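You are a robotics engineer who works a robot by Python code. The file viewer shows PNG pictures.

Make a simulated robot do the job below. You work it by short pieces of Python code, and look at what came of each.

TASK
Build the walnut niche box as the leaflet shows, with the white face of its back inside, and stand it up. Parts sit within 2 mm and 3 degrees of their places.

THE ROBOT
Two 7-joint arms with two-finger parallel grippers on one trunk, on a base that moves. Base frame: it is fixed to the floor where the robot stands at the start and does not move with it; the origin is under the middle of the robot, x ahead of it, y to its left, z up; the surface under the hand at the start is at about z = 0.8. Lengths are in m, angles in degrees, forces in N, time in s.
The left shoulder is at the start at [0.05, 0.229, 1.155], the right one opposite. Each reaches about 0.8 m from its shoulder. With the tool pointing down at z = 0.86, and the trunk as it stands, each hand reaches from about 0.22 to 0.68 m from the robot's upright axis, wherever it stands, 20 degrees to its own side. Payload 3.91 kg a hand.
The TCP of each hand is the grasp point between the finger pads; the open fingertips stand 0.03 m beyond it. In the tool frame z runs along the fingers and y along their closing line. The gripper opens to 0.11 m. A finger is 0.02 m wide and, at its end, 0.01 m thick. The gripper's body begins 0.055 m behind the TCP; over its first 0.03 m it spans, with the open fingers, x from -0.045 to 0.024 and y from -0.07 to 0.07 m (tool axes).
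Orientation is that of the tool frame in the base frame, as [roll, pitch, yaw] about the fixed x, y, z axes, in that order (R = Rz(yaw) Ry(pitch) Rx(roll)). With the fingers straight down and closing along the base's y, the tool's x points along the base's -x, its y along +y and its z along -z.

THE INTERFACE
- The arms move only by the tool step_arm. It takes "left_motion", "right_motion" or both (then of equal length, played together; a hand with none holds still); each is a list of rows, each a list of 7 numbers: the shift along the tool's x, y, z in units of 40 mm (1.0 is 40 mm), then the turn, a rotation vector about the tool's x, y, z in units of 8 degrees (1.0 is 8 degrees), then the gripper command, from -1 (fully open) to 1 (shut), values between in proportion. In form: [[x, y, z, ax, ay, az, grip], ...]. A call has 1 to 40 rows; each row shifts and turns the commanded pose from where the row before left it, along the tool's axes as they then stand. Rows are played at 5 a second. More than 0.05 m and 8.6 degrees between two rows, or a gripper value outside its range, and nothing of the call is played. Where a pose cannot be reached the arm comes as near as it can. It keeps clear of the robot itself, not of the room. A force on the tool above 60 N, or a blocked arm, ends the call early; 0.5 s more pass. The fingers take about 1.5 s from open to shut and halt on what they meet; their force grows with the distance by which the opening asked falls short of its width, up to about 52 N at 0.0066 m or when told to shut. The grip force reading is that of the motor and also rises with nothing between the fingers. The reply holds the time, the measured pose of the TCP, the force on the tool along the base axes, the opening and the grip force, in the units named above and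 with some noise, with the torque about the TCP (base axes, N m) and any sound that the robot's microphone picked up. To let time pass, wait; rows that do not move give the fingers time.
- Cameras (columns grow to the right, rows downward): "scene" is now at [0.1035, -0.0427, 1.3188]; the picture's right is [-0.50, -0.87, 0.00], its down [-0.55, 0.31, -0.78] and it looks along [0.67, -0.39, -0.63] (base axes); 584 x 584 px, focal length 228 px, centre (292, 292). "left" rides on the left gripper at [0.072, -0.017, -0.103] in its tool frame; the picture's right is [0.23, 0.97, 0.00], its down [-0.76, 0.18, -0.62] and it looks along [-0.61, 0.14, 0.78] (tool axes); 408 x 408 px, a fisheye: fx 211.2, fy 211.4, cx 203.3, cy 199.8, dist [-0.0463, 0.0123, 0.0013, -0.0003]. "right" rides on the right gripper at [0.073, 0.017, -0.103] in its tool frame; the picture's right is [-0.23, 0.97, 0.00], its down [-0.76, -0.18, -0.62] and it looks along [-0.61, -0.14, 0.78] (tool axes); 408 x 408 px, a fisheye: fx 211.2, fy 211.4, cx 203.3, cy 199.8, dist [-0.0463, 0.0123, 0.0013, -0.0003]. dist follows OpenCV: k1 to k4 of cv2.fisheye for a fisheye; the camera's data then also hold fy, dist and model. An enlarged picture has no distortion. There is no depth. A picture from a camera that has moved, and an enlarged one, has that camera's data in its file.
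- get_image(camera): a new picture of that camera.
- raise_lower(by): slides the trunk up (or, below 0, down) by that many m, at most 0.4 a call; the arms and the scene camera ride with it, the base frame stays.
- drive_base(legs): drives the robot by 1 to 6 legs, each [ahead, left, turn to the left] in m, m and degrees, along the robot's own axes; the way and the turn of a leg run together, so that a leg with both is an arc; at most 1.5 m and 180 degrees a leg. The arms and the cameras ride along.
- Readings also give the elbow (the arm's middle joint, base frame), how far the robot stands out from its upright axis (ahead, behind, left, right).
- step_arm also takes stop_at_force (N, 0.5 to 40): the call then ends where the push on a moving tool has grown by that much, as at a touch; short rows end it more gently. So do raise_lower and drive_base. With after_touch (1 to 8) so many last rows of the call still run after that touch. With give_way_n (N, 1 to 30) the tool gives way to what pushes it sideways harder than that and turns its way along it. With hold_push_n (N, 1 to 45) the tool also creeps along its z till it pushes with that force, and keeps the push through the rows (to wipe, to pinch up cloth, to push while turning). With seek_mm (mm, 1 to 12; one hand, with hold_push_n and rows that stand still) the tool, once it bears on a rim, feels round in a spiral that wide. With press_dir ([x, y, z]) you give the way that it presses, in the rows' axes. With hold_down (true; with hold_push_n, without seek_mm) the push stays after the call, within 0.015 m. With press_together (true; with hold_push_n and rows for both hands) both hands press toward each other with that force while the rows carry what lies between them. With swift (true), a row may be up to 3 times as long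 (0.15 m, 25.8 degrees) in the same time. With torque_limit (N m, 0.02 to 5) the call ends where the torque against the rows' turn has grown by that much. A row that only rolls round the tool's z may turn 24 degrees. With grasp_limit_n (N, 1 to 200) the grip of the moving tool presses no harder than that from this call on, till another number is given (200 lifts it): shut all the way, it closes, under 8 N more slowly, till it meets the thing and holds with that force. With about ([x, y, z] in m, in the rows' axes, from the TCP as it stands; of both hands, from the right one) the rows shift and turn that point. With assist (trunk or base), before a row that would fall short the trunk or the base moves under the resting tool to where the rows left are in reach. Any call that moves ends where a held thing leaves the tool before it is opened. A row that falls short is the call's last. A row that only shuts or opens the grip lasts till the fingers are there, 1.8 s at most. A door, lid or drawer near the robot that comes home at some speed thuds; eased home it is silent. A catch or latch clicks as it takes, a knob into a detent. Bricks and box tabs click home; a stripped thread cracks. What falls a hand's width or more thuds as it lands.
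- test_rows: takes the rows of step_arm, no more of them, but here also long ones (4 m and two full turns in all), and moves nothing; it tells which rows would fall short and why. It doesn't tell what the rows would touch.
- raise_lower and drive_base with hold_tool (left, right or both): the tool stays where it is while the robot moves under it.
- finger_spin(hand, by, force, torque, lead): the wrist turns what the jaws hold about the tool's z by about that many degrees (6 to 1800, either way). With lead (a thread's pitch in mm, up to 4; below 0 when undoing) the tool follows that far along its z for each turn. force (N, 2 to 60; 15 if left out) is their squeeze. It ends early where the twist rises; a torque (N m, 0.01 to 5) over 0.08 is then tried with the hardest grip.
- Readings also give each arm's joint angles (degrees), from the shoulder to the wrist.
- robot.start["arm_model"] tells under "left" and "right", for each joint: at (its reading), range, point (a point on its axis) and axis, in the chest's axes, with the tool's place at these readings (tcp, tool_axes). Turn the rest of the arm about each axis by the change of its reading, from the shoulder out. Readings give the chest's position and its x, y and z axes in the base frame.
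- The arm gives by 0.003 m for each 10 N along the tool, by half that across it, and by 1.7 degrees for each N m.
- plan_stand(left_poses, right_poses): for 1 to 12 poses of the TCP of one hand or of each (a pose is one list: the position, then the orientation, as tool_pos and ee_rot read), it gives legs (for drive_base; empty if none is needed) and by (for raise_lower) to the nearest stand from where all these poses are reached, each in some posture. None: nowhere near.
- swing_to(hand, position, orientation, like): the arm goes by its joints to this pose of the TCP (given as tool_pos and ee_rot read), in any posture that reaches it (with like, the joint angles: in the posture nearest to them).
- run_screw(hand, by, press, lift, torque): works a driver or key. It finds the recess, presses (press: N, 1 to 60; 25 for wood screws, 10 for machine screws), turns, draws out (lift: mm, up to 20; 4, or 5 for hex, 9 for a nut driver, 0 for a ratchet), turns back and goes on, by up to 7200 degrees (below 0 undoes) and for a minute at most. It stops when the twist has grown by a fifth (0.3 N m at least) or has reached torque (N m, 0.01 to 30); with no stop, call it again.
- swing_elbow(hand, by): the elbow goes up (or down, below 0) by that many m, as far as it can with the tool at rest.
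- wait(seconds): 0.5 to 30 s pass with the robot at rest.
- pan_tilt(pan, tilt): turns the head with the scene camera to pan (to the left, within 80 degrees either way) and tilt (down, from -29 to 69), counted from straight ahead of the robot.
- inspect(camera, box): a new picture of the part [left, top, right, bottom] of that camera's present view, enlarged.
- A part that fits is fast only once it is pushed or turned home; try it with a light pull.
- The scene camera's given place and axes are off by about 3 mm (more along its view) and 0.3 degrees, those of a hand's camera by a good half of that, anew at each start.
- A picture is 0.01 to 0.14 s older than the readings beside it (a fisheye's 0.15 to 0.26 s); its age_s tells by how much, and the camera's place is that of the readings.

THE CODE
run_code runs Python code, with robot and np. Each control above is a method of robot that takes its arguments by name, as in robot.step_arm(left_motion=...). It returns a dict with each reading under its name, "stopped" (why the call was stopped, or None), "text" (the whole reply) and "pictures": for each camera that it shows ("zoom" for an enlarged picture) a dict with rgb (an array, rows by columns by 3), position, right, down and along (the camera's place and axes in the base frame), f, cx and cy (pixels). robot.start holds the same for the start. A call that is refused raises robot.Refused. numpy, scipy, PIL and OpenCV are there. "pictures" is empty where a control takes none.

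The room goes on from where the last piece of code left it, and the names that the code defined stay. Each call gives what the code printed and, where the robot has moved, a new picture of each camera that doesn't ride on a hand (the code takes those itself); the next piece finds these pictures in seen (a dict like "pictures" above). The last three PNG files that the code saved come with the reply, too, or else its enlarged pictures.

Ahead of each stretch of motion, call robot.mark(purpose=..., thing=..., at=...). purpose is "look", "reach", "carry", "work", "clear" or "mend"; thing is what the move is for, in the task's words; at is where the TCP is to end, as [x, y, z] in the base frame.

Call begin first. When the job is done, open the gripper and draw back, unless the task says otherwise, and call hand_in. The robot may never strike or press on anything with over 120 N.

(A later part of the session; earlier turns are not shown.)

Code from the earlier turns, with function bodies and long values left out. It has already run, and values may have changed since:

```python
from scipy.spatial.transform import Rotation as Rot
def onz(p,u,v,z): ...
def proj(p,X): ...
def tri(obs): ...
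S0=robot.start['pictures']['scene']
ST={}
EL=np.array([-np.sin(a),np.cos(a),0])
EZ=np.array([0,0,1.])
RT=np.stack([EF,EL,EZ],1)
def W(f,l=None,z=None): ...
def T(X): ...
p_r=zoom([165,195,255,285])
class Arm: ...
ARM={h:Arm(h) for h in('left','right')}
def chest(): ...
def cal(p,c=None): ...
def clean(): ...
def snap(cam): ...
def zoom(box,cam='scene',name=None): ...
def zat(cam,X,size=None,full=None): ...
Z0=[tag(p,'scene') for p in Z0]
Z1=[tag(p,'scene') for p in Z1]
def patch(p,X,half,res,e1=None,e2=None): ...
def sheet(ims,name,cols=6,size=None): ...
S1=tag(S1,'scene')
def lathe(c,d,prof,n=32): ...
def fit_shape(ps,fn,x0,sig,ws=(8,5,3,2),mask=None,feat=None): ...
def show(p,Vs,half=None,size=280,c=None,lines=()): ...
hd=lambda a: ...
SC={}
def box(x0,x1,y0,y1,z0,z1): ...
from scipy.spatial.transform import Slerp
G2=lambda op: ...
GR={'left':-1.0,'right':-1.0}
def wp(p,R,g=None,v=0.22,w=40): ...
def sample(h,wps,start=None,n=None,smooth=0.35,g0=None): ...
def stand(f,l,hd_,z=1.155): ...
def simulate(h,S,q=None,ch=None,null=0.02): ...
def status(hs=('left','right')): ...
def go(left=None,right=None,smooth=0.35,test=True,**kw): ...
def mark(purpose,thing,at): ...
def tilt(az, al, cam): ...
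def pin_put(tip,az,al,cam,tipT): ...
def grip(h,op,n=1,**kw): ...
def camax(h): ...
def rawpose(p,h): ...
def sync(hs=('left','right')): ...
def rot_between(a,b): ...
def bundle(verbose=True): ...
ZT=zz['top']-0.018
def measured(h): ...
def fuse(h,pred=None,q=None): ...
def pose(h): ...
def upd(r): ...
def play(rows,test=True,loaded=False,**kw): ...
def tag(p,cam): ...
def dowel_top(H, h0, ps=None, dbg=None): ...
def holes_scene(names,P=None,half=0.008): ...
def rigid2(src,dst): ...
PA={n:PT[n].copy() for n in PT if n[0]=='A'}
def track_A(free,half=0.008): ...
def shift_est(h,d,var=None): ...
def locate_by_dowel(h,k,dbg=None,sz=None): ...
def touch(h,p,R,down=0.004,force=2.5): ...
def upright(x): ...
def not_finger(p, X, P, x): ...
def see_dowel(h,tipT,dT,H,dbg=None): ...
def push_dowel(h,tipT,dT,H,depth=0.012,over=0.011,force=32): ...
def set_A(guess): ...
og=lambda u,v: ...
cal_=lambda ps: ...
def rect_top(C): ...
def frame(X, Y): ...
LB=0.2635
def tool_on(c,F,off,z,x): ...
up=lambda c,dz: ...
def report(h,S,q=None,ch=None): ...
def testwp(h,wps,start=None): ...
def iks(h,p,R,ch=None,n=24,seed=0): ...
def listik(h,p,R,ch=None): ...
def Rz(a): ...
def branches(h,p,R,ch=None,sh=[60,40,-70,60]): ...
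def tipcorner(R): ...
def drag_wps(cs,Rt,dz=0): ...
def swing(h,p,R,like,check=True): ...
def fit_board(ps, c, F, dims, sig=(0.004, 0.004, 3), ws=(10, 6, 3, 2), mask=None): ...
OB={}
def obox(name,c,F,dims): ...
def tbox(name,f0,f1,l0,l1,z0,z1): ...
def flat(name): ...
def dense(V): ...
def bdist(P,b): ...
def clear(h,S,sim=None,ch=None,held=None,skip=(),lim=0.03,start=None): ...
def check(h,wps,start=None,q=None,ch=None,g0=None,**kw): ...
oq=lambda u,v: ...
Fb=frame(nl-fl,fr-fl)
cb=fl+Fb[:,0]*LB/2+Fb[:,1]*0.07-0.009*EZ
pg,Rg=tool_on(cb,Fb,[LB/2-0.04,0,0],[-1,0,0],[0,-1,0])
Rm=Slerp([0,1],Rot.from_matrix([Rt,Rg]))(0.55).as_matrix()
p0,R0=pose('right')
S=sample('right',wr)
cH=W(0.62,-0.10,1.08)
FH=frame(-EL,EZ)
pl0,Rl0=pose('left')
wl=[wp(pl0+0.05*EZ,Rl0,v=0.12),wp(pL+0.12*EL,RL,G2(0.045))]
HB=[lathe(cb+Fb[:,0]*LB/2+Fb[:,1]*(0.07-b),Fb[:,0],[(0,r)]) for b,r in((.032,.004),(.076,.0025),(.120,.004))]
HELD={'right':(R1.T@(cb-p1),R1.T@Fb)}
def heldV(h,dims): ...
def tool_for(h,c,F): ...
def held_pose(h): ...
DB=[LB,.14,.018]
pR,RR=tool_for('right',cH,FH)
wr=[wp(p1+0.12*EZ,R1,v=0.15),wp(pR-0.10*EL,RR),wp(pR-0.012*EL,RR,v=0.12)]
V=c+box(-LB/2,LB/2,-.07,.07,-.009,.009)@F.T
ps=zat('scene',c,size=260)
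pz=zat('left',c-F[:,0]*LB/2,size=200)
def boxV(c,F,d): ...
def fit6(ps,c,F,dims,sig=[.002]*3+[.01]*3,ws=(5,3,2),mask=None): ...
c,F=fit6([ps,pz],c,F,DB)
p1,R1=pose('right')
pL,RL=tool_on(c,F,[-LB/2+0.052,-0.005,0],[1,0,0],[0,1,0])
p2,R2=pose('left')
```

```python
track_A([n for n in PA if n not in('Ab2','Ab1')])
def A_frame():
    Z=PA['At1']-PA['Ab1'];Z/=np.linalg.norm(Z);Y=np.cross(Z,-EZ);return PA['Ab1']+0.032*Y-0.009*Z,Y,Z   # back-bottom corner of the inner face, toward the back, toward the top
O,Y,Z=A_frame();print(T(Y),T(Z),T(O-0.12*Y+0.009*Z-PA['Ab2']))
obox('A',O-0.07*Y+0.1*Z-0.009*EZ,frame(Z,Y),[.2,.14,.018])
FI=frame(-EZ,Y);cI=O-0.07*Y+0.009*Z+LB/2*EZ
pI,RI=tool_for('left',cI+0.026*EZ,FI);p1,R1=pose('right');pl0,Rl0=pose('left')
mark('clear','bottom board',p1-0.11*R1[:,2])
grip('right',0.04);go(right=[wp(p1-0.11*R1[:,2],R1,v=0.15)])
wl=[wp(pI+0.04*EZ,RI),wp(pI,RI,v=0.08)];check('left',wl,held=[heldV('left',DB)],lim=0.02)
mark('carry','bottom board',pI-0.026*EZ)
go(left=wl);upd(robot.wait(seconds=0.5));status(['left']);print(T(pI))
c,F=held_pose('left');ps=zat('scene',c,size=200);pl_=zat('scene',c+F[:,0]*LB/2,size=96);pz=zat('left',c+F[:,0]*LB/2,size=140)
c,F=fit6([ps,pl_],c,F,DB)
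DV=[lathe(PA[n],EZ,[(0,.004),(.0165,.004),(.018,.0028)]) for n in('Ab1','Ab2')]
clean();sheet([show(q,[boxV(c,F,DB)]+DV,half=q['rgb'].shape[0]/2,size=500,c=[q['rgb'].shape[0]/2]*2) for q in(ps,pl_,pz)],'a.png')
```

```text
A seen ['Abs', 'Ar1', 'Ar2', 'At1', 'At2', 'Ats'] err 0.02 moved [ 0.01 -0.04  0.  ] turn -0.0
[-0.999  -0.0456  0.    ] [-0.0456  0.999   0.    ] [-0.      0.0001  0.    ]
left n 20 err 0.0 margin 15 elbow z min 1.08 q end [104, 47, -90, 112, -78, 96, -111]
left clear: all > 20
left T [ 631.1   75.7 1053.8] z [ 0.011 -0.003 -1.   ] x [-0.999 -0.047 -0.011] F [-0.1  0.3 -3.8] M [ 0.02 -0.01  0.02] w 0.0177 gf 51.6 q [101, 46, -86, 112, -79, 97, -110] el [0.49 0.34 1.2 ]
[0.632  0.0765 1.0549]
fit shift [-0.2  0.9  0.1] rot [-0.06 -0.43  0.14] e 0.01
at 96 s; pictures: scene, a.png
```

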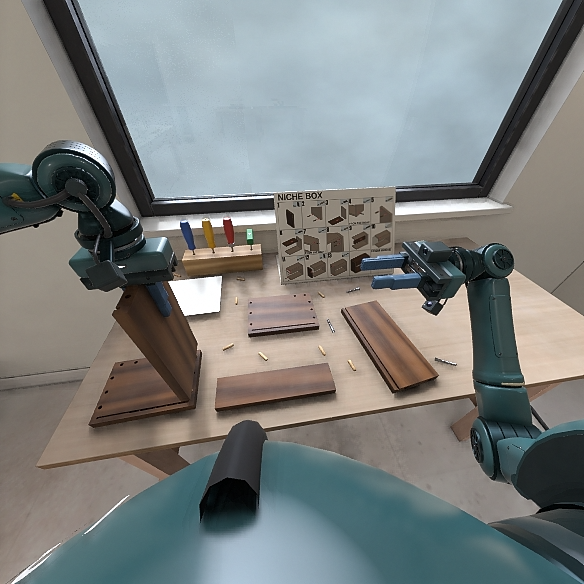

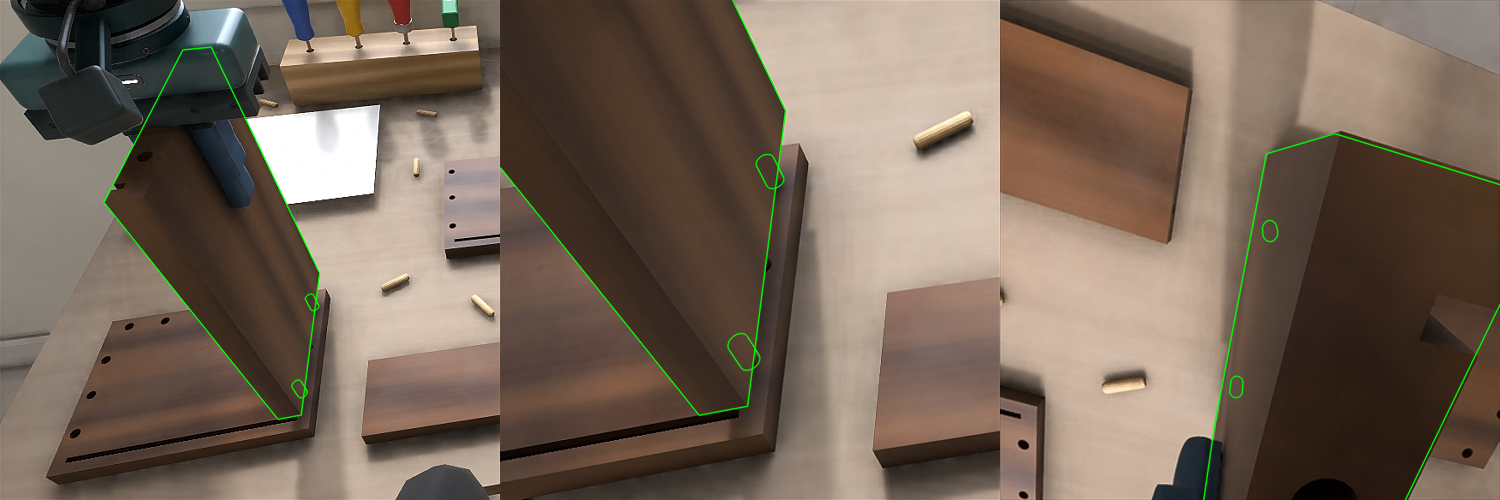

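```python
def set_held(h,c,F):
    p,R=pose(h);HELD[h]=(R.T@(c-p),R.T@F)
def endholes(c,F,bs,wid): return [c+F[:,0]*LB/2+F[:,1]*(wid/2-b) for b in bs]
set_held('left',c,F)
print([np.round(T(e-PA[n])*1000,1) for e,n in zip(endholes(c,F,(.032,.120),.14),('Ab1','Ab2'))])
pI,RI=tool_for('left',cI,FI)
mark('work','bottom board',pI)
go(left=[wp(pI+0.022*EZ,RI,v=0.02),wp(pI+0.020*EZ,RI,v=0.02)],smooth=0.2,loaded=True);F0=T(ST['left_force'])
go(left=[wp(pI+0.011*EZ,RI,v=0.012)],smooth=0,stop_at_force=12,loaded=True);print(np.round(T(ST['left_force'])-F0,1),ST['left_wrist_torque'],np.round(T(measured('left')[0]-pI)*1000,1))
c,F=held_pose('left');ps=zat('scene',c,size=200);pl_=zat('scene',c+F[:,0]*LB/2,size=96)
c,F=fit6([ps,pl_],c,F,DB,sig=[.001,.001,.003]+[.01]*3,ws=(8,5,3,2));print([np.round(T(e-PA[n])*1000,1) for e,n in zip(endholes(c,F,(.032,.120),.14),('Ab1','Ab2'))])
clean();sheet([show(q,[boxV(c,F,DB)],half=q['rgb'].shape[0]/2,size=500,c=[q['rgb'].shape[0]/2]*2) for q in(pl_,)],'a.png')
```

```text
[array([ 0.6, -0.9, 24.6]), array([ 0.5, -0.4, 25.5])]
[-1.1 -0.3  7.9] [0.2, 0.06, 0.0] [ 0.1 -2.2 14.8]
fit shift [ 0.1 -0.5  3.8] rot [ 0.15 -0.03 -0.16] e 0.0
[array([ 0.2, -0. , 14.7]), array([ 0.2, -0.2, 14.8])]
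at 98 s; pictures: scene, a.png
```

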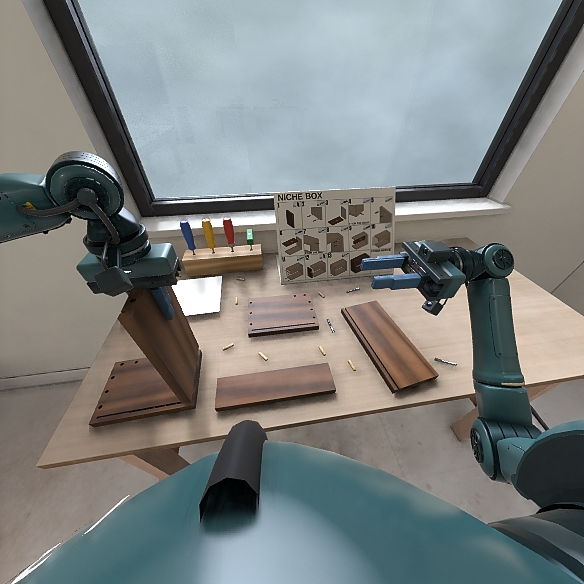

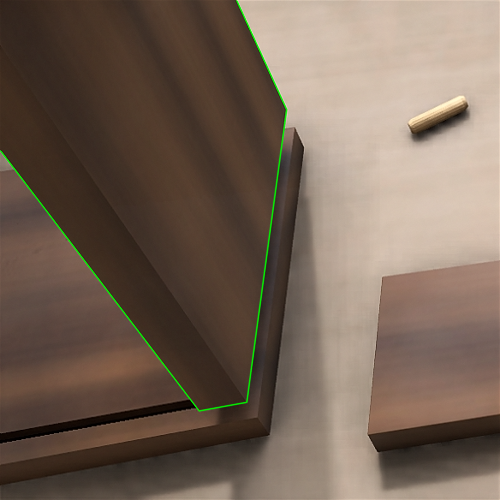

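```python
def gap(h,c0,F0,dims,bs,names,zguess=None):
    ps=zat('scene',c0,size=200);pl_=zat('scene',c0+F0[:,0]*LB/2,size=96)
    c,F=fit6([ps,pl_],c0,F0,dims,sig=[.001,.001,.003]+[.01]*3,ws=(8,5,3,2));print('gaps',[np.round(T(e-PA[n])*1000,1) for e,n in zip(endholes(c,F,bs,dims[1]),names)])
    return c,F,pl_
r=play({'left':[[0,0,0,0,0,0,1]]*8},test=False,hold_push_n=40);status(['left'])
dz=T(measured('left')[0]-pI);print(np.round(dz*1000,1))
c,F,pl_=gap('left',cI+max(dz[2],0)*EZ,FI,DB,(.032,.12),('Ab1','Ab2'))
clean();sheet([show(pl_,[boxV(c,F,DB)],half=292,size=584,c=(292,292)),pl_['rgb']],'a.png')
```

```text
left T [ 632.4   74.5 1036.3] z [ 0.001  0.003 -1.   ] x [-0.999 -0.041 -0.002] F [-0.7  4.3 34.9] M [0.28 0.46 0.04] w 0.0177 gf 52.5 q [98, 46, -87, 112, -81, 96, -111] el [0.5  0.34 1.19]
[-0.3 -1.   7.5]
fit shift [ 0.1 -0.3  0.1] rot [ 0.13 -0.09 -0.18] e 0.0
gaps [array([0.3, 0.1, 7.5]), array([ 0.3, -0.1,  7.7])]
at 100 s; pictures: scene, a.png
```

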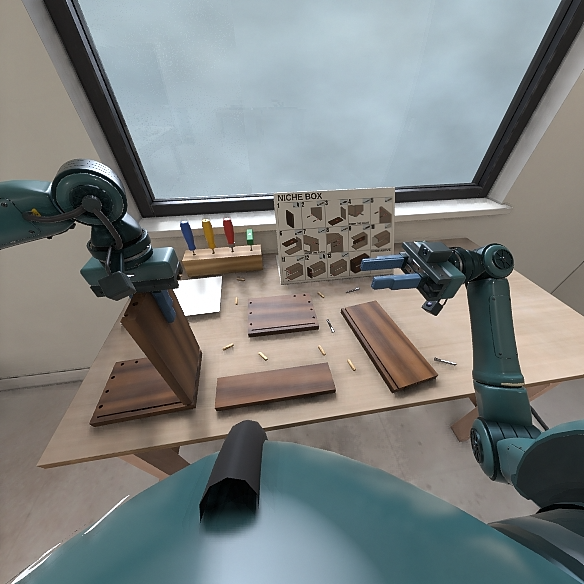

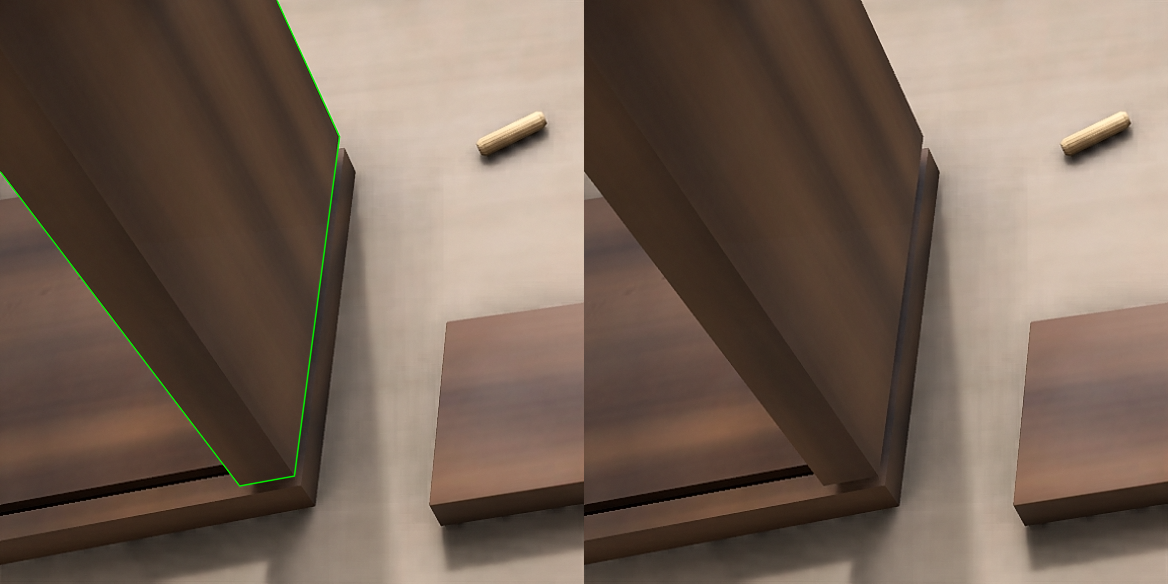

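```python
def press(h,d,direction=None,n=3,**kw):
    p,R=pose(h);v=R.T@(-EZ if direction is None else direction)*d/n/0.04
    return play({h:[[float(v[0]),float(v[1]),float(v[2]),0,0,0,GR[h]]]*n},test=False,loaded=True,**kw)
for i in range(4):
    press('left',0.004);F_=T(ST['left_force']);dz=T(measured('left')[0]-pI);print(np.round(F_,1),ST['left_wrist_torque'],np.round(dz*1000,1))
    if ST['stopped'] or F_[2]>51: break
c,F,pl_=gap('left',cI+max(dz[2],0)*EZ,FI,DB,(.032,.12),('Ab1','Ab2'))
clean();sheet([pl_['rgb']],'a.png')
```

```text
[-1.1  3.6 39.9] [0.53, 0.35, 0.05] [ 0.4 -1.4  7.9]
[-0.3  4.7 42.6] [0.53, 0.17, -0.01] [ 0.  -1.4  4.7]
[-0.4  4.7 48.2] [0.55, 0.19, 0.01] [-0.2 -1.1  3.3]
[-0.3  6.7 53.9] [0.56, 0.16, 0.03] [ 0.6 -1.8  2.1]
fit shift [ 0.1 -0.5  1.9] rot [ 0.17 -0.04 -0.16] e 0.01
gaps [array([ 0.2, -0. ,  4. ]), array([ 0.2, -0.2,  4. ])]
at 103 s; pictures: scene, a.png
```

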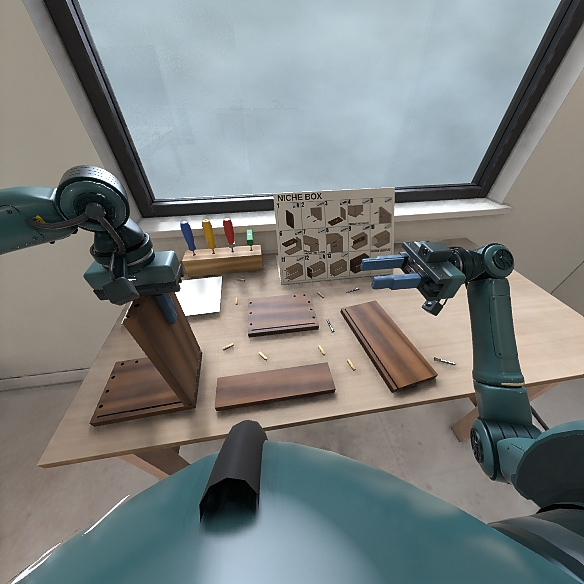

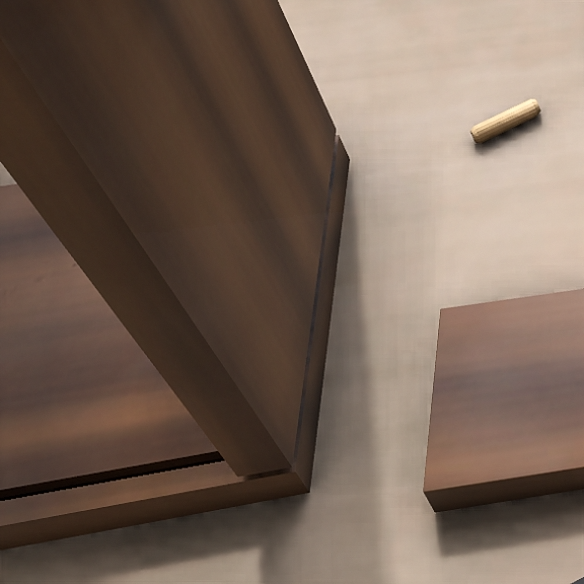

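```python
def nudge(h,v,n=2,**kw):
    p,R=pose(h);v=R.T@v/n/0.04
    return play({h:[[float(v[0]),float(v[1]),float(v[2]),0,0,0,GR[h]]]*n},test=False,loaded=True,**kw)
for v in(0.003*Y+0.0012*Z,-0.006*Y,0.003*Y):
    nudge('left',v);F_=T(ST['left_force']);dz=T(measured('left')[0]-pI);print(np.round(F_,1),ST['left_wrist_torque'],np.round(dz*1000,1))
    c,F,pl_=gap('left',cI+0.003*EZ,FI,DB,(.032,.12),('Ab1','Ab2'))
    if ST['stopped']: break
clean();sheet([pl_['rgb']],'a.png')
```

```text
[ 3.5  3.8 53.7] [0.53, 0.15, 0.03] [-0.6 -1.1  1.9]
fit shift [-0.3 -0.2  0.4] rot [ 0.04 -0.28 -0.18] e 0.01
gaps [array([ 0.4, -0. ,  3.2]), array([ 0.4, -0.2,  3.7])]
[-6.4  3.6 50.7] [0.54, 0.3, 0.05] [ 1.2 -1.   0.9]
fit shift [ 0.6 -0.3  0.3] rot [ 0.06  0.15 -0.17] e 0.01
gaps [array([ 0.3, -0.1,  3.4]), array([ 0.3, -0.3,  3.2])]
[ 0.1  2.8 52.2] [0.47, 0.21, 0.04] [-0.4 -1.8  0.4]
fit shift [ 0.5 -0.1  0.2] rot [ 0.04  0.01 -0.16] e 0.01
gaps [array([0.4, 0.1, 3.2]), array([ 0.4, -0.1,  3.2])]
at 105 s; pictures: scene, a.png
```

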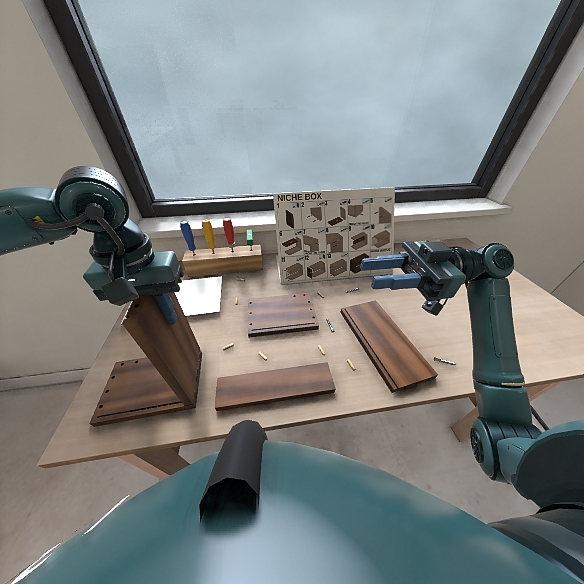

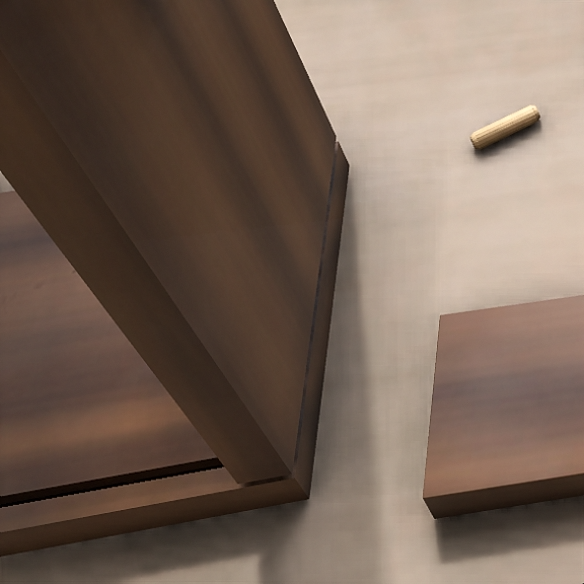

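```python
def rock(h,Yv,amp,cycles,Fz,gain=0.0004):
    cur=0
    for i in range(2*cycles+1):
        tgt=0 if i==2*cycles else amp*(1 if i%2==0 else -1);f=T(ST[h+'_force'])[2]
        nudge(h,(tgt-cur)*Yv-EZ*float(np.clip((Fz-f)*gain,-0.002,0.002)),n=2);cur=tgt
        print(np.round(T(ST[h+'_force']),1),end=' ')
        if ST['stopped']: break
    print()
rock('left',Y,0.006,2,53)
c,F,pl_=gap('left',cI+0.002*EZ,FI,DB,(.032,.12),('Ab1','Ab2'));print(np.round(T(measured('left')[0]-pI)*1000,1))
clean();sheet([pl_['rgb']],'a.png')
```

```text
[10.3  3.8 51.4] [-11.7   3.6  51.8] [ 5.8  3.1 49.1] [-12.8   4.5  56. ] [-0.7  2.8 50.6] 
fit shift [ 0.3 -0.3 -0.7] rot [ 0.07  0.05 -0.16] e 0.02
gaps [array([0.2, 0. , 1.4]), array([ 0.2, -0.2,  1.3])]
[ 0.8 -1.3 -0.7]
at 109 s; pictures: scene, a.png
```

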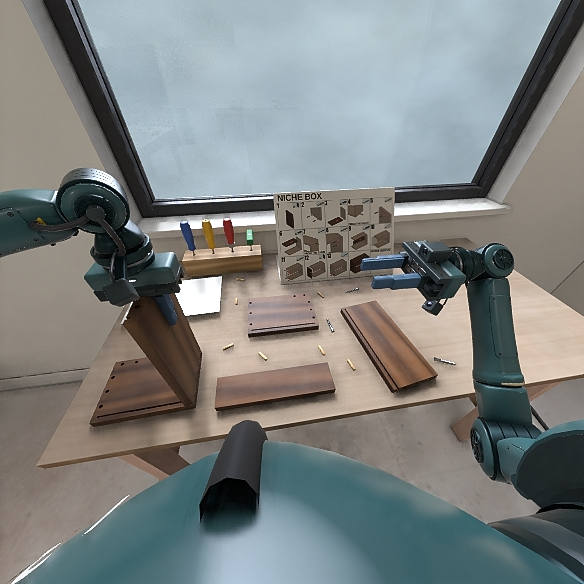

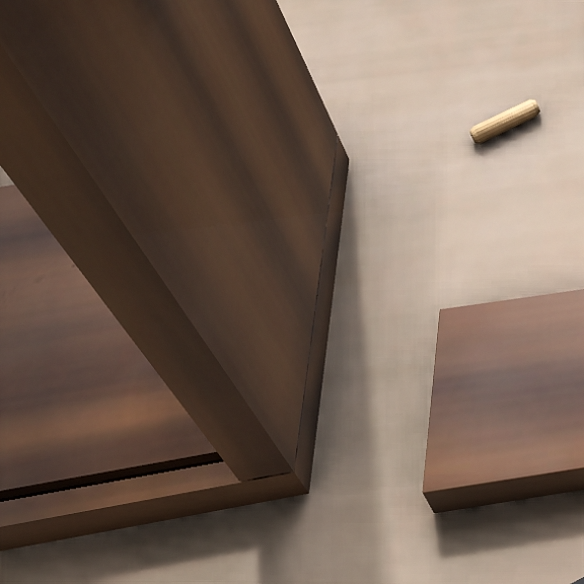

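```python
rock('left',Y,0.007,2,53)
c,F,pl_=gap('left',cI+0.001*EZ,FI,DB,(.032,.12),('Ab1','Ab2'));print(np.round(T(measured('left')[0]-pI)*1000,1))
pz=zat('scene',O+0.009*Z,size=40)
clean();sheet([pl_['rgb'],pz['rgb']],'a.png')
```

```text
[11.2  4.6 51.2] [-14.2   2.8  50.8] [13.4  2.6 50.5] [-16.5   1.7  51.1] [-0.3  4.7 54.8] 
fit shift [ 0.3 -0.2 -1.5] rot [ 0.    0.03 -0.25] e 0.0
gaps [array([ 0.2, -0.1, -0.4]), array([ 0.2, -0.4, -0.5])]
[ 1.2 -1.3 -1.9]
at 112 s; pictures: scene, a.png
```

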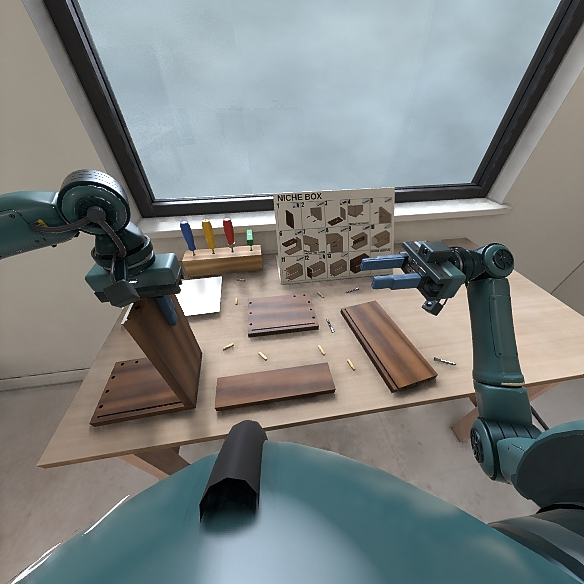

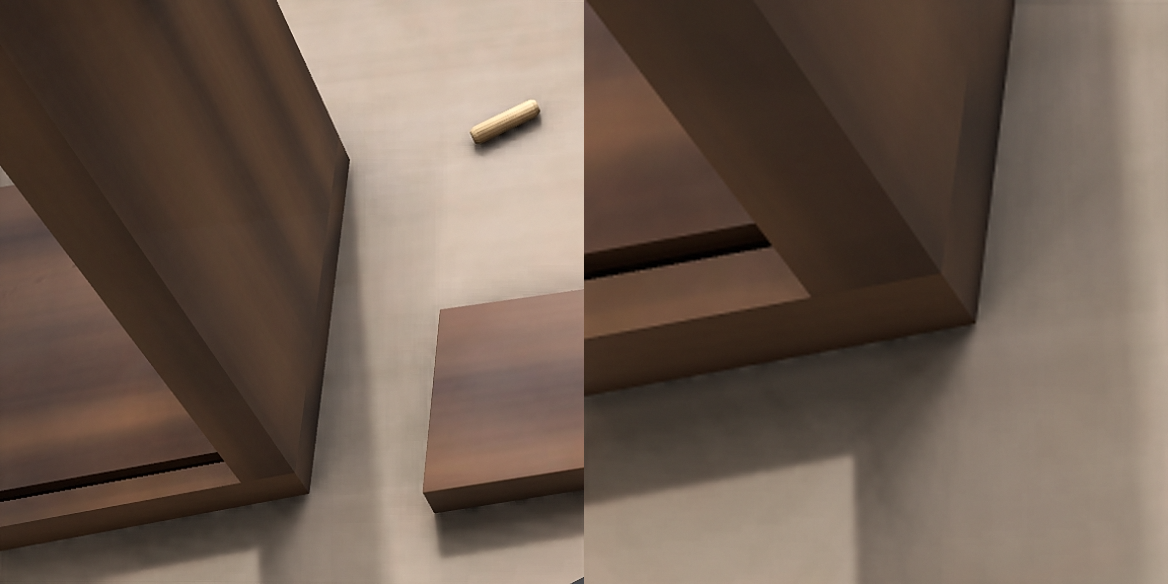

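```python
nudge('left',0.0235*EZ-0.0012*Z,n=3);fuse('left');status(['left'])
set_held('left',cI,FI)
pk=zat('scene',W(1.075,-0.072,0.91),size=36);pl2=zoom([265,175,405,315])
S2=snap('scene');S0t=tag(S0,'scene');cal(S1)
pl1=[p for p in Z1]
print('leaflet TL',T(tri([(S0t,311.3,187.5),(S1,259.5,184.5),(S2,273.8,191.7)])[0]),'TR',T(tri([(S0t,409.2,185.5),(S1,374.7,179.2),(S2,395.8,186.3)])[0]),'BL',T(onz(S2,281.5,284,0.8)))
clean();sheet([pk['rgb'],pl2['rgb']],'a.png')
ims=[]
for k in SC:
    X=W(SC[k][0],SC[k][1],0.804);p=zat('scene',X,size=64);im,P=patch(p,X,0.04,0.0002);ims.append(im)
clean();sheet(ims,'b.png',cols=4)
```

```text
left T [ 634.    74.4 1026.9] z [ 0.014  0.001 -1.   ] x [-0.999 -0.041 -0.014] F [1.2 1.3 7.7] M [ 0.14 -0.25  0.07] w 0.0179 gf 52.5 q [96, 46, -86, 113, -83, 96, -111] el [0.5  0.34 1.18]
leaflet TL [ 1.0945 -0.1653  1.0657] TR [ 1.1018 -0.5877  1.0634] BL [ 0.9494 -0.1668  0.8   ]
at 113 s; pictures: scene, a.png, b.png
```

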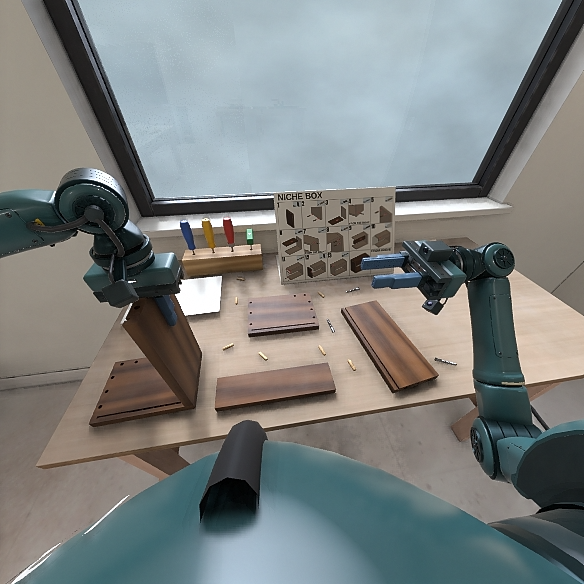

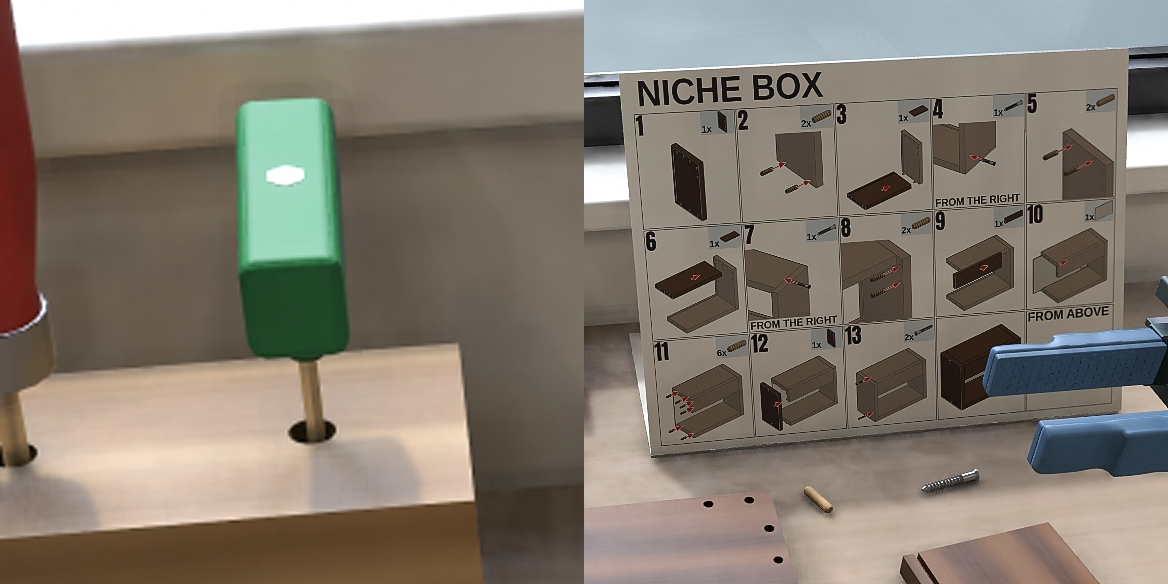

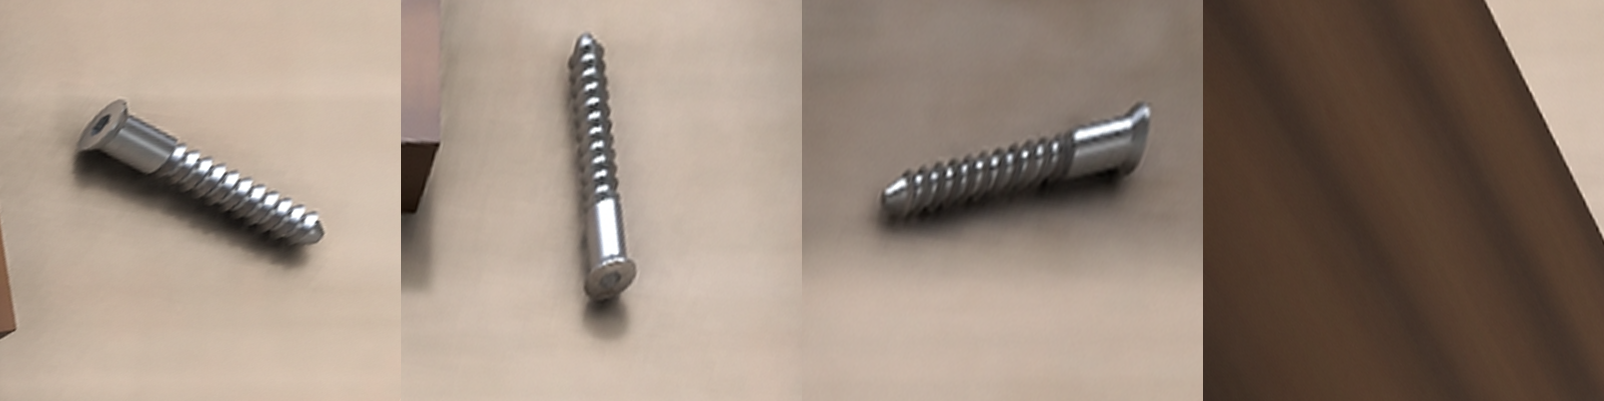

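```python
shift_est('left',-0.0033*EZ)
pr_=tag(p_r,'scene');z0=min(Z0,key=lambda p:np.abs(proj(p,W(1.075,-0.072,0.92))[0]-292).max());cal(z0)
def green(im):
    f=im.astype(np.float32);return (300*(f[...,1]-f[...,0])/(f.sum(2)+20))[...,None].astype(np.float32)
def rbox(c,F,d,r=0.002):
    return np.vstack([boxV(c,F,np.array(d)-2*r*(1-np.eye(3)[i])) for i in range(3)])
fn=lambda x:rbox(W(*x[:3]),Rz(x[3])@RT,x[4:7])
x,e=fit_shape([pk,pr_,z0],fn,[1.076,-0.071,0.923,0,0.08,0.02,0.022],[.004,.004,.004,5,.01,.004,.004],ws=(14,8,4,2),feat=green);print(np.round(x,4),e);KEY=x
sheet([show(q,[fn(x)],size=330) for q in(pk,pr_,z0)],'a.png')
print('rack hole',T(tri([(pk,312,431),(pr_,975/2,576/2)])[0]))
del OB['leaflet'];a=W(0.9494,-0.377,0.8);b=W(1.098,-0.377,1.065);obox('leaflet',(a+b)/2,frame(b-a,EL),[np.linalg.norm(b-a),0.425,0.012])
```

```text
[ 1.0732 -0.0721  0.9258  0.5194  0.0754  0.0209  0.0242] 0.20739757649570795
rack hole [ 1.0793 -0.0702  0.8696]
at 113 s; pictures: a.png
```

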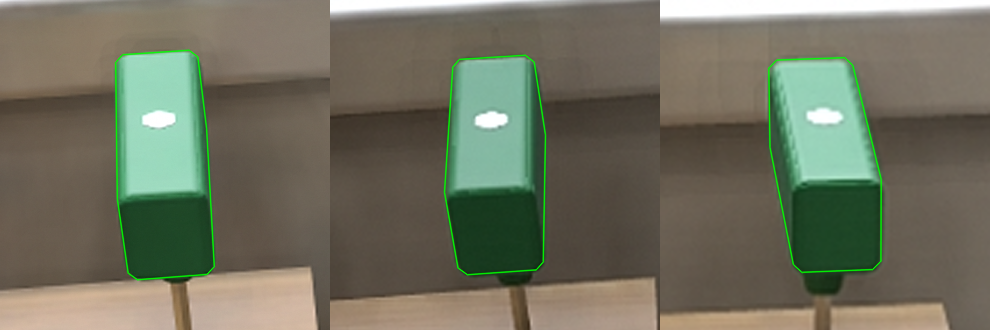

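```python
PARTS=dict(A=(0,.018,-.14,0,0,.2),bot=(-LB,0,-.14,0,0,.018),top=(-LB,0,-.1213,0,.182,.2),rail=(-LB,0,-.14,-.122,.1325,.2),B=(-LB-.018,-LB,-.14,0,0,.2),back=(-LB-.008,.008,-.012,-.009,.010,.190))
def put_box(O_,F_,names):
    for n in PARTS: OB.pop('x'+n,None)
    for n in names:
        b=np.array(PARTS[n]).reshape(3,2);obox('x'+n,O_+F_@b.mean(1),F_,b[:,1]-b[:,0])
def partsV(O_,F_,names): return [O_+box(*PARTS[n])@F_.T for n in names]
def held_box(h,names): return partsV(*HELD[h],names)
OB.pop('A',None)
BO,BF=O,frame(-EZ,Y);p,R=pose('left');p=p+0.0033*EZ;HELD['left']=(R.T@(BO-p),R.T@BF)
WO,WF=W(0.715,0.105,0.818),frame(-EZ,-EL)
pw,Rw=tool_for('left',WO,WF)
w1=[wp(p+0.02*EZ,R,v=0.06),wp(pw+0.02*EZ,Rw),wp(pw,Rw,v=0.05)]
s=check('left',w1,held=held_box('left',['A','bot']),lim=0.02)
put_box(WO,WF,['A','bot'])
pf,Rf_=tool_on(WO,WF,[-0.078,-0.095,0.009],[0,1,0],[-1,0,0]);Rm=Slerp([0,1],Rot.from_matrix([Rw,Rf_]))(0.5).as_matrix()
w2=[wp(pw+0.02*EZ+0.02*EL,Rw,G2(0.045)),wp(W(0.706,0.24,1.055),Rm),wp(pf+0.03*EL+0.04*EZ,Rf_),wp(pf,Rf_)]
s=check('left',w2,start=(pw,Rw),q=s['q'][-1],g0=G2(0.045))
put_box(WO,WF,[])
def Rax(a,deg): return Rot.from_rotvec(np.array(a)*np.radians(deg)).as_matrix()
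hb=(Rf_.T@(WO-pf),Rf_.T@WF);HV=partsV(*hb,['A','bot'])
foot=W(0.60,0.22,0.8+LB-0.078)
w3=[wp(pf+0.04*EZ,Rf_),wp(W(0.69,0.21,0.98),Rax(EL,60)@Rf_),wp(W(0.66,0.22,1.025),Rax(EL,120)@Rf_),wp(foot+0.03*EZ,Rax(EL,180)@Rf_)]
s=check('left',w3,start=(pf,Rf_),q=s['q'][-1],held=HV,g0=1)
qL=s['q'][-1]
for stn in((0.295,0.12,48),(0.295,0.08,48),(0.30,0.06,55)):
    ch=stand(*stn);print(stn)
    for az in(0,20,40):
        Rl=Rz(az)@Rax(EL,180)@Rf_;print(' left az',az,end=' ');S=[(foot,Rl,1)]*6;report('left',S,qL,ch)
    print(' key');Rk=np.stack([EL,np.cross(-EZ,EL),-EZ],1)
    for q in branches('right',W(1.075,-0.072,0.935),Rk,ch): print('  ',np.round(q),np.round(T(ch[0]+ch[1]@ARM['right'].fk(q)[2][3]),2))
```

```text
left n 17 err 0.0 margin 18 elbow z min 1.18 q end [103, 52, -97, 94, -82, 93, -48]
left clear: held-table -0@16
left n 15 err 0.0 margin 21 elbow z min 1.04 q end [56, 52, -82, 50, -5, 92, -118]
left clear: body-xbot 8@0, finger-xbot 12@0
left n 26 err 0.0 margin 24 elbow z min 1.05 q end [76, 83, -100, 91, 1, 81, 66]
left clear: held-table 13@0
(0.295, 0.12, 48)
 left az 0 left n 6 err 0.0 margin 30 elbow z min 1.06 q end [73, 7, -100, 83, -7, 60, 74]
 left az 20 left n 6 err 0.0 margin 40 elbow z min 1.05 q end [71, 17, -101, 100, -2, 33, 68]
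 left az 40 left n 6 err 0.0 margin 30 elbow z min 1.01 q end [62, 22, -95, 114, 9, 5, 50]
 key
   [ 69.  76. -65.  43. -97.  90. -76.] [ 0.78 -0.13  1.13]
   [ 68.  76. -64.  43.  83. -90. 104.] [ 0.78 -0.13  1.13]
   [  45.   60.    5.   43.   35. -105.   95.] [ 0.78 -0.09  1.06]
   [-57. 114.  12.  43. 136. -71.  98.] [ 0.79 -0.1   1.21]
(0.295, 0.08, 48)
 left az 0 left n 6 err 0.0 margin 33 elbow z min 1.07 q end [74, 10, -100, 80, -7, 66, 74]
 left az 20 left n 6 err 0.0 margin 43 elbow z min 1.06 q end [72, 20, -100, 97, -2, 39, 69]
 left az 40 left n 6 err 0.0 margin 32 elbow z min 1.03 q end [65, 27, -96, 112, 9, 12, 53]
 key
   [ 72.  73. -69.  45. -97.  90. -71.] [ 0.79 -0.15  1.13]
   [ 71.  73. -67.  45.  82. -90. 109.] [ 0.79 -0.15  1.13]
   [  48.   55.    6.   45.   29. -107.   97.] [ 0.78 -0.1   1.05]
   [-58. 118.  12.  45. 138. -69. 102.] [ 0.79 -0.12  1.22]
(0.3, 0.06, 55)
 left az 0 left n 6 err 0.0 margin 25 elbow z min 1.07 q end [74, 2, -99, 71, -8, 74, 75]
 left az 20 left n 6 err 0.0 margin 37 elbow z min 1.06 q end [73, 14, -100, 90, -4, 47, 71]
 left az 40 left n 6 err 0.0 margin 38 elbow z min 1.04 q end [68, 21, -98, 106, 4, 19, 60]
 key
   [ 59.  85. -61.  54. -91.  87. -67.] [ 0.79 -0.17  1.14]
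   [ 57.  85. -59.  54.  89. -87. 113.] [ 0.79 -0.17  1.14]
   [ -60.  137.  -48.   54. -151.  -62.   73.] [ 0.81 -0.    1.25]
   [  27.   64.   16.   54.   43. -108.  104.] [ 0.79 -0.13  1.05]
   [-37. 113. -12.  54. 139. -65. 103.] [ 0.8  -0.12  1.24]
at 113 s; pictures: none, as the robot has not moved
```

```python
RF=Rax(EL,180)@Rf_
for zc in(1.155,1.22,1.275):
  ch=stand(0.295,0.08,48,zc);qk=ARM['right'].ik(ch[1].T@(W(1.075,-0.072,0.935)-ch[0]),ch[1].T@Rk,[71,73,-67,45,82,-90,109],null=0)
  print('trunk',zc,'key',np.round(qk[0]),round(qk[1]*1000,1))
  for ff,fl in((0.60,0.22),(0.68,0.26),(0.72,0.27)):
    ft=W(ff,fl,foot[2]);hole=W(ff,fl-0.019,1.0815)
    sl=simulate('left',[(ft,Rz(15)@RF,1)]*6,qL,ch)
    out=[]
    S=sample('right',[wp(W(1.075,-0.072,1.03),Rk),wp(W(0.9,0.0,1.27),Rk),wp(hole+0.15*EZ,Rk),wp(hole+0.11*EZ,Rk)],start=(W(1.075,-0.072,0.935),Rk));s=simulate('right',S,qk[0],ch)
    print('  foot',ff,fl,'left',round(sl['err']*1000),round(sl['margin']),'right',round(s['err']*1000),round(s['margin']),np.round(s['q'][-2]),np.round(T(s['elbow'][-1]),2))
```

```text
trunk 1.155 key [ 71.  73. -67.  45.  82. -90. 109.] 0.0
  foot 0.6 0.22 left 0 41 right 105 0 [ 170.   22. -146.  118.  162.  -76.  172.] [ 0.62 -0.06  1.44]
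  foot 0.68 0.26 left 0 29 right 67 0 [ 168.   24. -147.  104.  153.  -79.  172.] [ 0.64 -0.05  1.43]
  foot 0.72 0.27 left 0 20 right 68 0 [ 161.   27. -145.   97.  147.  -83.  172.] [ 0.67 -0.04  1.42]
trunk 1.22 key [ 63.  70. -68.  41.  87. -81. 108.] 0.0
  foot 0.6 0.22 left 0 38 right 87 0 [ 170.   19. -147.  127.  161.  -62.  172.] [ 0.61 -0.04  1.51]
  foot 0.68 0.26 left 0 25 right 84 0 [ 164.   24. -147.  112.  149.  -68.  172.] [ 0.65 -0.04  1.49]
  foot 0.72 0.27 left 0 14 right 80 0 [ 158.   28. -147.  105.  144.  -72.  172.] [ 0.68 -0.03  1.47]
trunk 1.275 key [ 59.  65. -69.  33.  90. -75. 104.] 0.0
  foot 0.6 0.22 left 0 35 right 93 0 [ 170.   14. -147.  133.  160.  -49.  172.] [ 0.59 -0.02  1.57]
  foot 0.68 0.26 left 0 20 right 102 0 [ 160.   22. -147.  118.  146.  -57.  172.] [ 0.66 -0.02  1.54]
  foot 0.72 0.27 left 6 2 right 76 0 [ 154.   28. -147.  110.  140.  -63.  172.] [ 0.69 -0.02  1.52]
at 113 s; pictures: none, as the robot has not moved
```

```python
for zc in(1.155,1.22):
  ch=stand(0.295,0.08,48,zc);qk=ARM['right'].ik(ch[1].T@(W(1.075,-0.072,0.935)-ch[0]),ch[1].T@Rk,[71,73,-67,45,82,-90,109],null=0)
  for ff,fl in((0.60,0.22),(0.68,0.26)):
    hole=W(ff,fl-0.019,1.0815);Ry=Rz(150)@Rk
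    S=sample('right',[wp(W(1.075,-0.072,1.03),Rk),wp(W(0.9,0.0,1.27),Rz(70)@Rk),wp(hole+0.15*EZ,Ry),wp(hole+0.11*EZ,Ry)],start=(W(1.075,-0.072,0.935),Rk));s=simulate('right',S,qk[0],ch)
    print(zc,'foot',ff,fl,'right',round(s['err']*1000),round(s['margin']),np.round(s['q'][-2]),np.round(T(s['elbow'][-1]),2))
def screw_ends(k):
    X=W(SC[k][0],SC[k][1],0.804);return X
sp=lambda k,u,v,z:(lambda X,o:o+(X-o)*(z-o[2])/(X[2]-o[2]))(W(SC[k][0]+0.04-v*0.0002,SC[k][1]+0.04-u*0.0002,0.804),S2['position'])
SCE={1:(sp(1,102,125,0.805),sp(1,321,235,0.8035)),2:(sp(2,611-401,279,0.805),sp(2,584-401,39,0.8035)),3:(sp(3,1144-802,139,0.805),sp(3,884-802,199,0.8035))}
for k,(a,b) in SCE.items(): print(k,np.round(T(a)*1000,1),np.round(T(b)*1000,1),np.linalg.norm(a-b))
def screw_pick(k,al,cam,clr=0.0005):
    a,b=SCE[k];d=(b-a)/np.linalg.norm(b-a);az=np.degrees(np.arctan2(*T(d)[[1,0]]));R=tilt(az,al,cam)
    X=a+hd(az)*(0.0045+0.005*np.tan(np.radians(al)));X[2]=ZT+clr;p=X-R@[-cam*0.01,0,0.03]
    return p,R,R.T@(a+d*0.05-p),R.T@d
hole=W(0.60,0.201,1.0815)
for al in(0,20,45):
    for cam in(-1,1):
        p,R,tipT,dT=screw_pick(2,al,cam);s1=simulate('right',sample('right',[wp(p+0.08*EZ,R),wp(p,R)]))
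        print('al',al,'cam',cam,round(s1['err']*1000),round(s1['margin']),np.round(s1['q'][-1]))
        if s1['err']>0.002: continue
        for az in(45,90,135,180):
            p2,R2=pin_put(hole,az,al,cam,tipT);s2=simulate('right',sample('right',[wp(p+0.1*EZ,R),wp(p2+0.04*EZ-0.1*EL,R2),wp(p2,R2)],start=(p,R)),s1['q'][-1])
            print('     az',az,round(s2['err']*1000),round(s2['margin']),np.round(s2['q'][-1]),round(s2['elbow'][:,2].min(),2))
```

```text
1.155 foot 0.6 0.22 right 60 0 [ 148.   42. -105.  117.  138.  -94.   59.] [ 0.74 -0.06  1.35]
1.155 foot 0.68 0.26 right 60 0 [ 142.   42. -110.  104.  130.  -97.   46.] [ 0.75 -0.05  1.34]
1.22 foot 0.6 0.22 right 79 0 [ 140.   45. -105.  126.  130.  -88.   64.] [ 0.76 -0.05  1.39]
1.22 foot 0.68 0.26 right 79 0 [ 133.   45. -109.  112.  122.  -92.   50.] [ 0.77 -0.05  1.37]
1 [ 592.8 -520.4  805. ] [ 571.6 -565.5  803.5] 0.04982337969841664
2 [ 714.7 -288.7  805. ] [ 763.9 -283.8  803.5] 0.04943284358218469
3 [ 881.  -428.3  805. ] [ 870.6 -377.2  803.5] 0.05219742722467664
al 0 cam -1 0 8 [ 51.  30. -54.  84.  55. -98.  35.]
     az 45 204 0 [  3. -23. -56. 105. -22. -46. 172.] 0.88
     az 90 0 3 [ 51.  -9. -56.  91.  73. -36. 155.] 0.97
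     az 135 105 0 [ 80. -23. -60.  18. 144. -90.  92.] 1.0
     az 180 342 0 [  86.  -23.  -78.    2.  164. -115.   87.] 1.0
al 0 cam 1 0 1 [  59.   34.  -67.   84.   64.  -91. -141.]
     az 45 0 1 [ 37. -22. -68. 102. -23. -58.  41.] 0.92
     az 90 0 11 [ 61.  -3. -66.  91.  80. -24. -19.] 1.01
     az 135 105 0 [ 80. -23. -61.  18. 146. -90. -88.] 1.03
     az 180 342 0 [  86.  -23.  -78.    2.  164. -115.  -93.] 1.03
al 20 cam -1 0 16 [ 34.  33. -41. 102.  35. -90.  36.]
     az 45 286 0 [ 20. -23. -53. 105. -18. -82. 172.] 0.9
     az 90 0 0 [ 56. -17. -47.  89.  60. -64. 166.] 0.95
     az 135 105 0 [ 88. -23. -61.  20. 131. -90.  99.] 0.95
     az 180 284 0 [  96.  -16.  -91.   25.  163. -106.   80.] 0.95
al 20 cam 1 0 6 [  48.   41.  -61.  102.   45.  -80. -133.]
     az 45 0 1 [ 64. -22. -69.  99.   8. -81.  51.] 1.0
     az 90 0 13 [ 66.  -9. -59.  89.  70. -52.  -8.] 1.0
     az 135 104 0 [ 89. -23. -63.  20. 133. -90. -81.] 1.0
     az 180 283 0 [  96.  -16.  -91.   25.  163. -106. -100.] 1.0
al 45 cam -1 0 16 [  7.  22. -21. 115.   7. -70.  24.]
     az 45 371 0 [  46.  -23.  -39.   93.   -7. -115.  172.] 0.87
     az 90 35 0 [ 74. -23. -48.  75.  63. -85. 172.] 0.87
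     az 135 154 0 [100. -23. -69.  19. 123. -94. 105.] 0.87
     az 180 293 0 [ 104.  -18.  -82.   22.  138. -108.   74.] 0.87
al 45 cam 1 0 12 [  29.   46.  -55.  115.   13.  -64. -123.]
     az 45 18 0 [ 88. -23. -67.  83.  47. -88.  54.] 0.97
     az 90 0 0 [ 78. -20. -53.  75.  69. -80.  -6.] 0.97
     az 135 154 0 [100. -23. -69.  19. 123. -94. -75.] 0.97
     az 180 293 0 [ 104.  -18.  -82.   22.  138. -108. -106.] 0.97
at 113 s; pictures: none, as the robot has not moved
```

```python
def simulate(h,S,q=None,ch=None,null=0.02):
    A=ARM[h];c,C=ch or chest();q=np.array(ST[h+'_joint angles'] if q is None else q,float);Qs=[];E=[];EL_=[]
    for p,R,g in S:
        q1,e=A.ik(C.T@(p-c),C.T@R,q,it=20,null=null)
        if e>0.001: q1,e=A.ik(C.T@(p-c),C.T@R,q1,it=50,null=0.1)
        q=q1;Qs.append(q);E.append(e);EL_.append(c+C@A.fk(q)[2][3])
    Qs=np.array(Qs);return dict(q=Qs,err=max(E),E=np.array(E),margin=min(A.margin(q).min() for q in Qs),elbow=np.array(EL_),travel=np.abs(np.diff(Qs,axis=0)).sum())
ch=stand(0.295,0.08,48,1.155);qk=ARM['right'].ik(ch[1].T@(W(1.075,-0.072,0.935)-ch[0]),ch[1].T@Rk,[71,73,-67,45,82,-90,109],null=0)
hole=W(0.66,0.231,1.0815);Ry=Rz(150)@Rk
S=sample('right',[wp(W(1.075,-0.072,1.03),Rk),wp(W(0.9,0.0,1.2),Rz(70)@Rk),wp(hole+0.15*EZ-0.1*EL,Ry),wp(hole+0.11*EZ,Ry)],start=(W(1.075,-0.072,0.935),Rk));s=simulate('right',S,qk[0],ch)
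print(np.c_[np.round(s['q']),np.round(s['E']*1000)][::2].astype(int))
c0,C0=chest()
def ride(P,ch,ch0=None):
    c0,C0=ch0 or chest();return ch[0]+ch[1]@C0.T@(P[0]-c0),ch[1]@C0.T@P[1]
for al in(0,20):
    for cam in(-1,1):
        p,R,tipT,dT=screw_pick(2,al,cam);s1=simulate('right',sample('right',[wp(p+0.12*EZ,R),wp(p,R),wp(p+0.2*EZ,R)]))
        print('al',al,'cam',cam,round(s1['err']*1000),round(s1['margin']),np.round(s1['q'][-1]))
        st=ride((p+0.2*EZ,R),ch)
        for az in(90,120,150,180):
            p2,R2=pin_put(hole,az,al,cam,tipT);s2=simulate('right',sample('right',[wp(p2+0.04*EZ-0.1*hd(az),R2),wp(p2,R2)],start=st),s1['q'][-1],ch)
            print('     az',az,round(s2['err']*1000),round(s2['margin']),np.round(s2['q'][-1]),round(s2['elbow'][:,2].min(),2))
```

```text
[[  73   73  -67   46   81  -92  109    0]
 [  84   73  -66   47   76 -102  108    0]
 [  88   77  -65   59   78 -109  103    0]
 [ 102   81  -77   71   83 -114   97    0]
 [ 127   82  -99   79   90 -115   90   20]
 [ 148   80 -117   85   97 -115   83   45]
 [ 159   77 -126   92  105 -115   76   52]
 [ 160   76 -124  100  113 -115   72   47]
 [ 157   73 -118  107  119 -115   68   33]
 [ 151   69 -109  112  126 -115   63   16]
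 [ 149   63 -105  115  132 -113   57    0]
 [ 145   56 -101  116  134 -107   53    0]
 [ 138   46 -102  111  129 -100   53    0]]
al 0 cam -1 0 3 [  79.   34.  -61.   88.   79. -112.   44.]
     az 90 172 0 [  87.  108. -100.  144.  123.    9.  136.] 1.05
     az 120 32 0 [ 145.  102. -147.  132.  164.  -37.   96.] 1.09
     az 150 0 0 [ 24.  54. -10. 109. 147. -79. 116.] 0.99
     az 180 87 0 [  54.   48.  -43.   89.  159. -104.  107.] 1.04
al 0 cam 1 0 1 [  85.   36.  -71.   88.   85. -106. -135.]
     az 90 171 0 [ 72. 107. -87. 144. 113.  13. -33.] 1.04
     az 120 30 0 [ 145.  102. -147.  132.  164.  -37.  -84.] 1.09
     az 150 0 1 [ 29.  63. -21. 109. 156. -75. -72.] 1.04
     az 180 87 0 [  53.   47.  -42.   89.  159. -104.  -72.] 1.04
al 20 cam -1 0 6 [  64.   37.  -45.  108.   60. -109.   46.]
     az 90 148 0 [ 31. 123. -29. 144. 141.   3. 148.] 1.06
     az 120 0 0 [ 85.  94. -77. 133. 147. -41. 125.] 1.06
     az 150 0 3 [ 55.  71. -41. 111. 148. -76. 115.] 1.06
     az 180 39 0 [  82.   55.  -72.   91.  157. -101.   98.] 1.06
al 20 cam 1 0 7 [  75.   44.  -61.  108.   69.  -99. -130.]
     az 90 143 0 [ 84. 104. -73. 144.  81. -25.  21.] 1.1
     az 120 0 1 [ 64.  95. -57. 133. 149. -40. -58.] 1.11
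     az 150 0 9 [ 65.  74. -54. 111. 152. -74. -69.] 1.11
     az 180 39 0 [  81.   55.  -71.   91.  157. -101.  -82.] 1.11
at 113 s; pictures: none, as the robot has not moved
```

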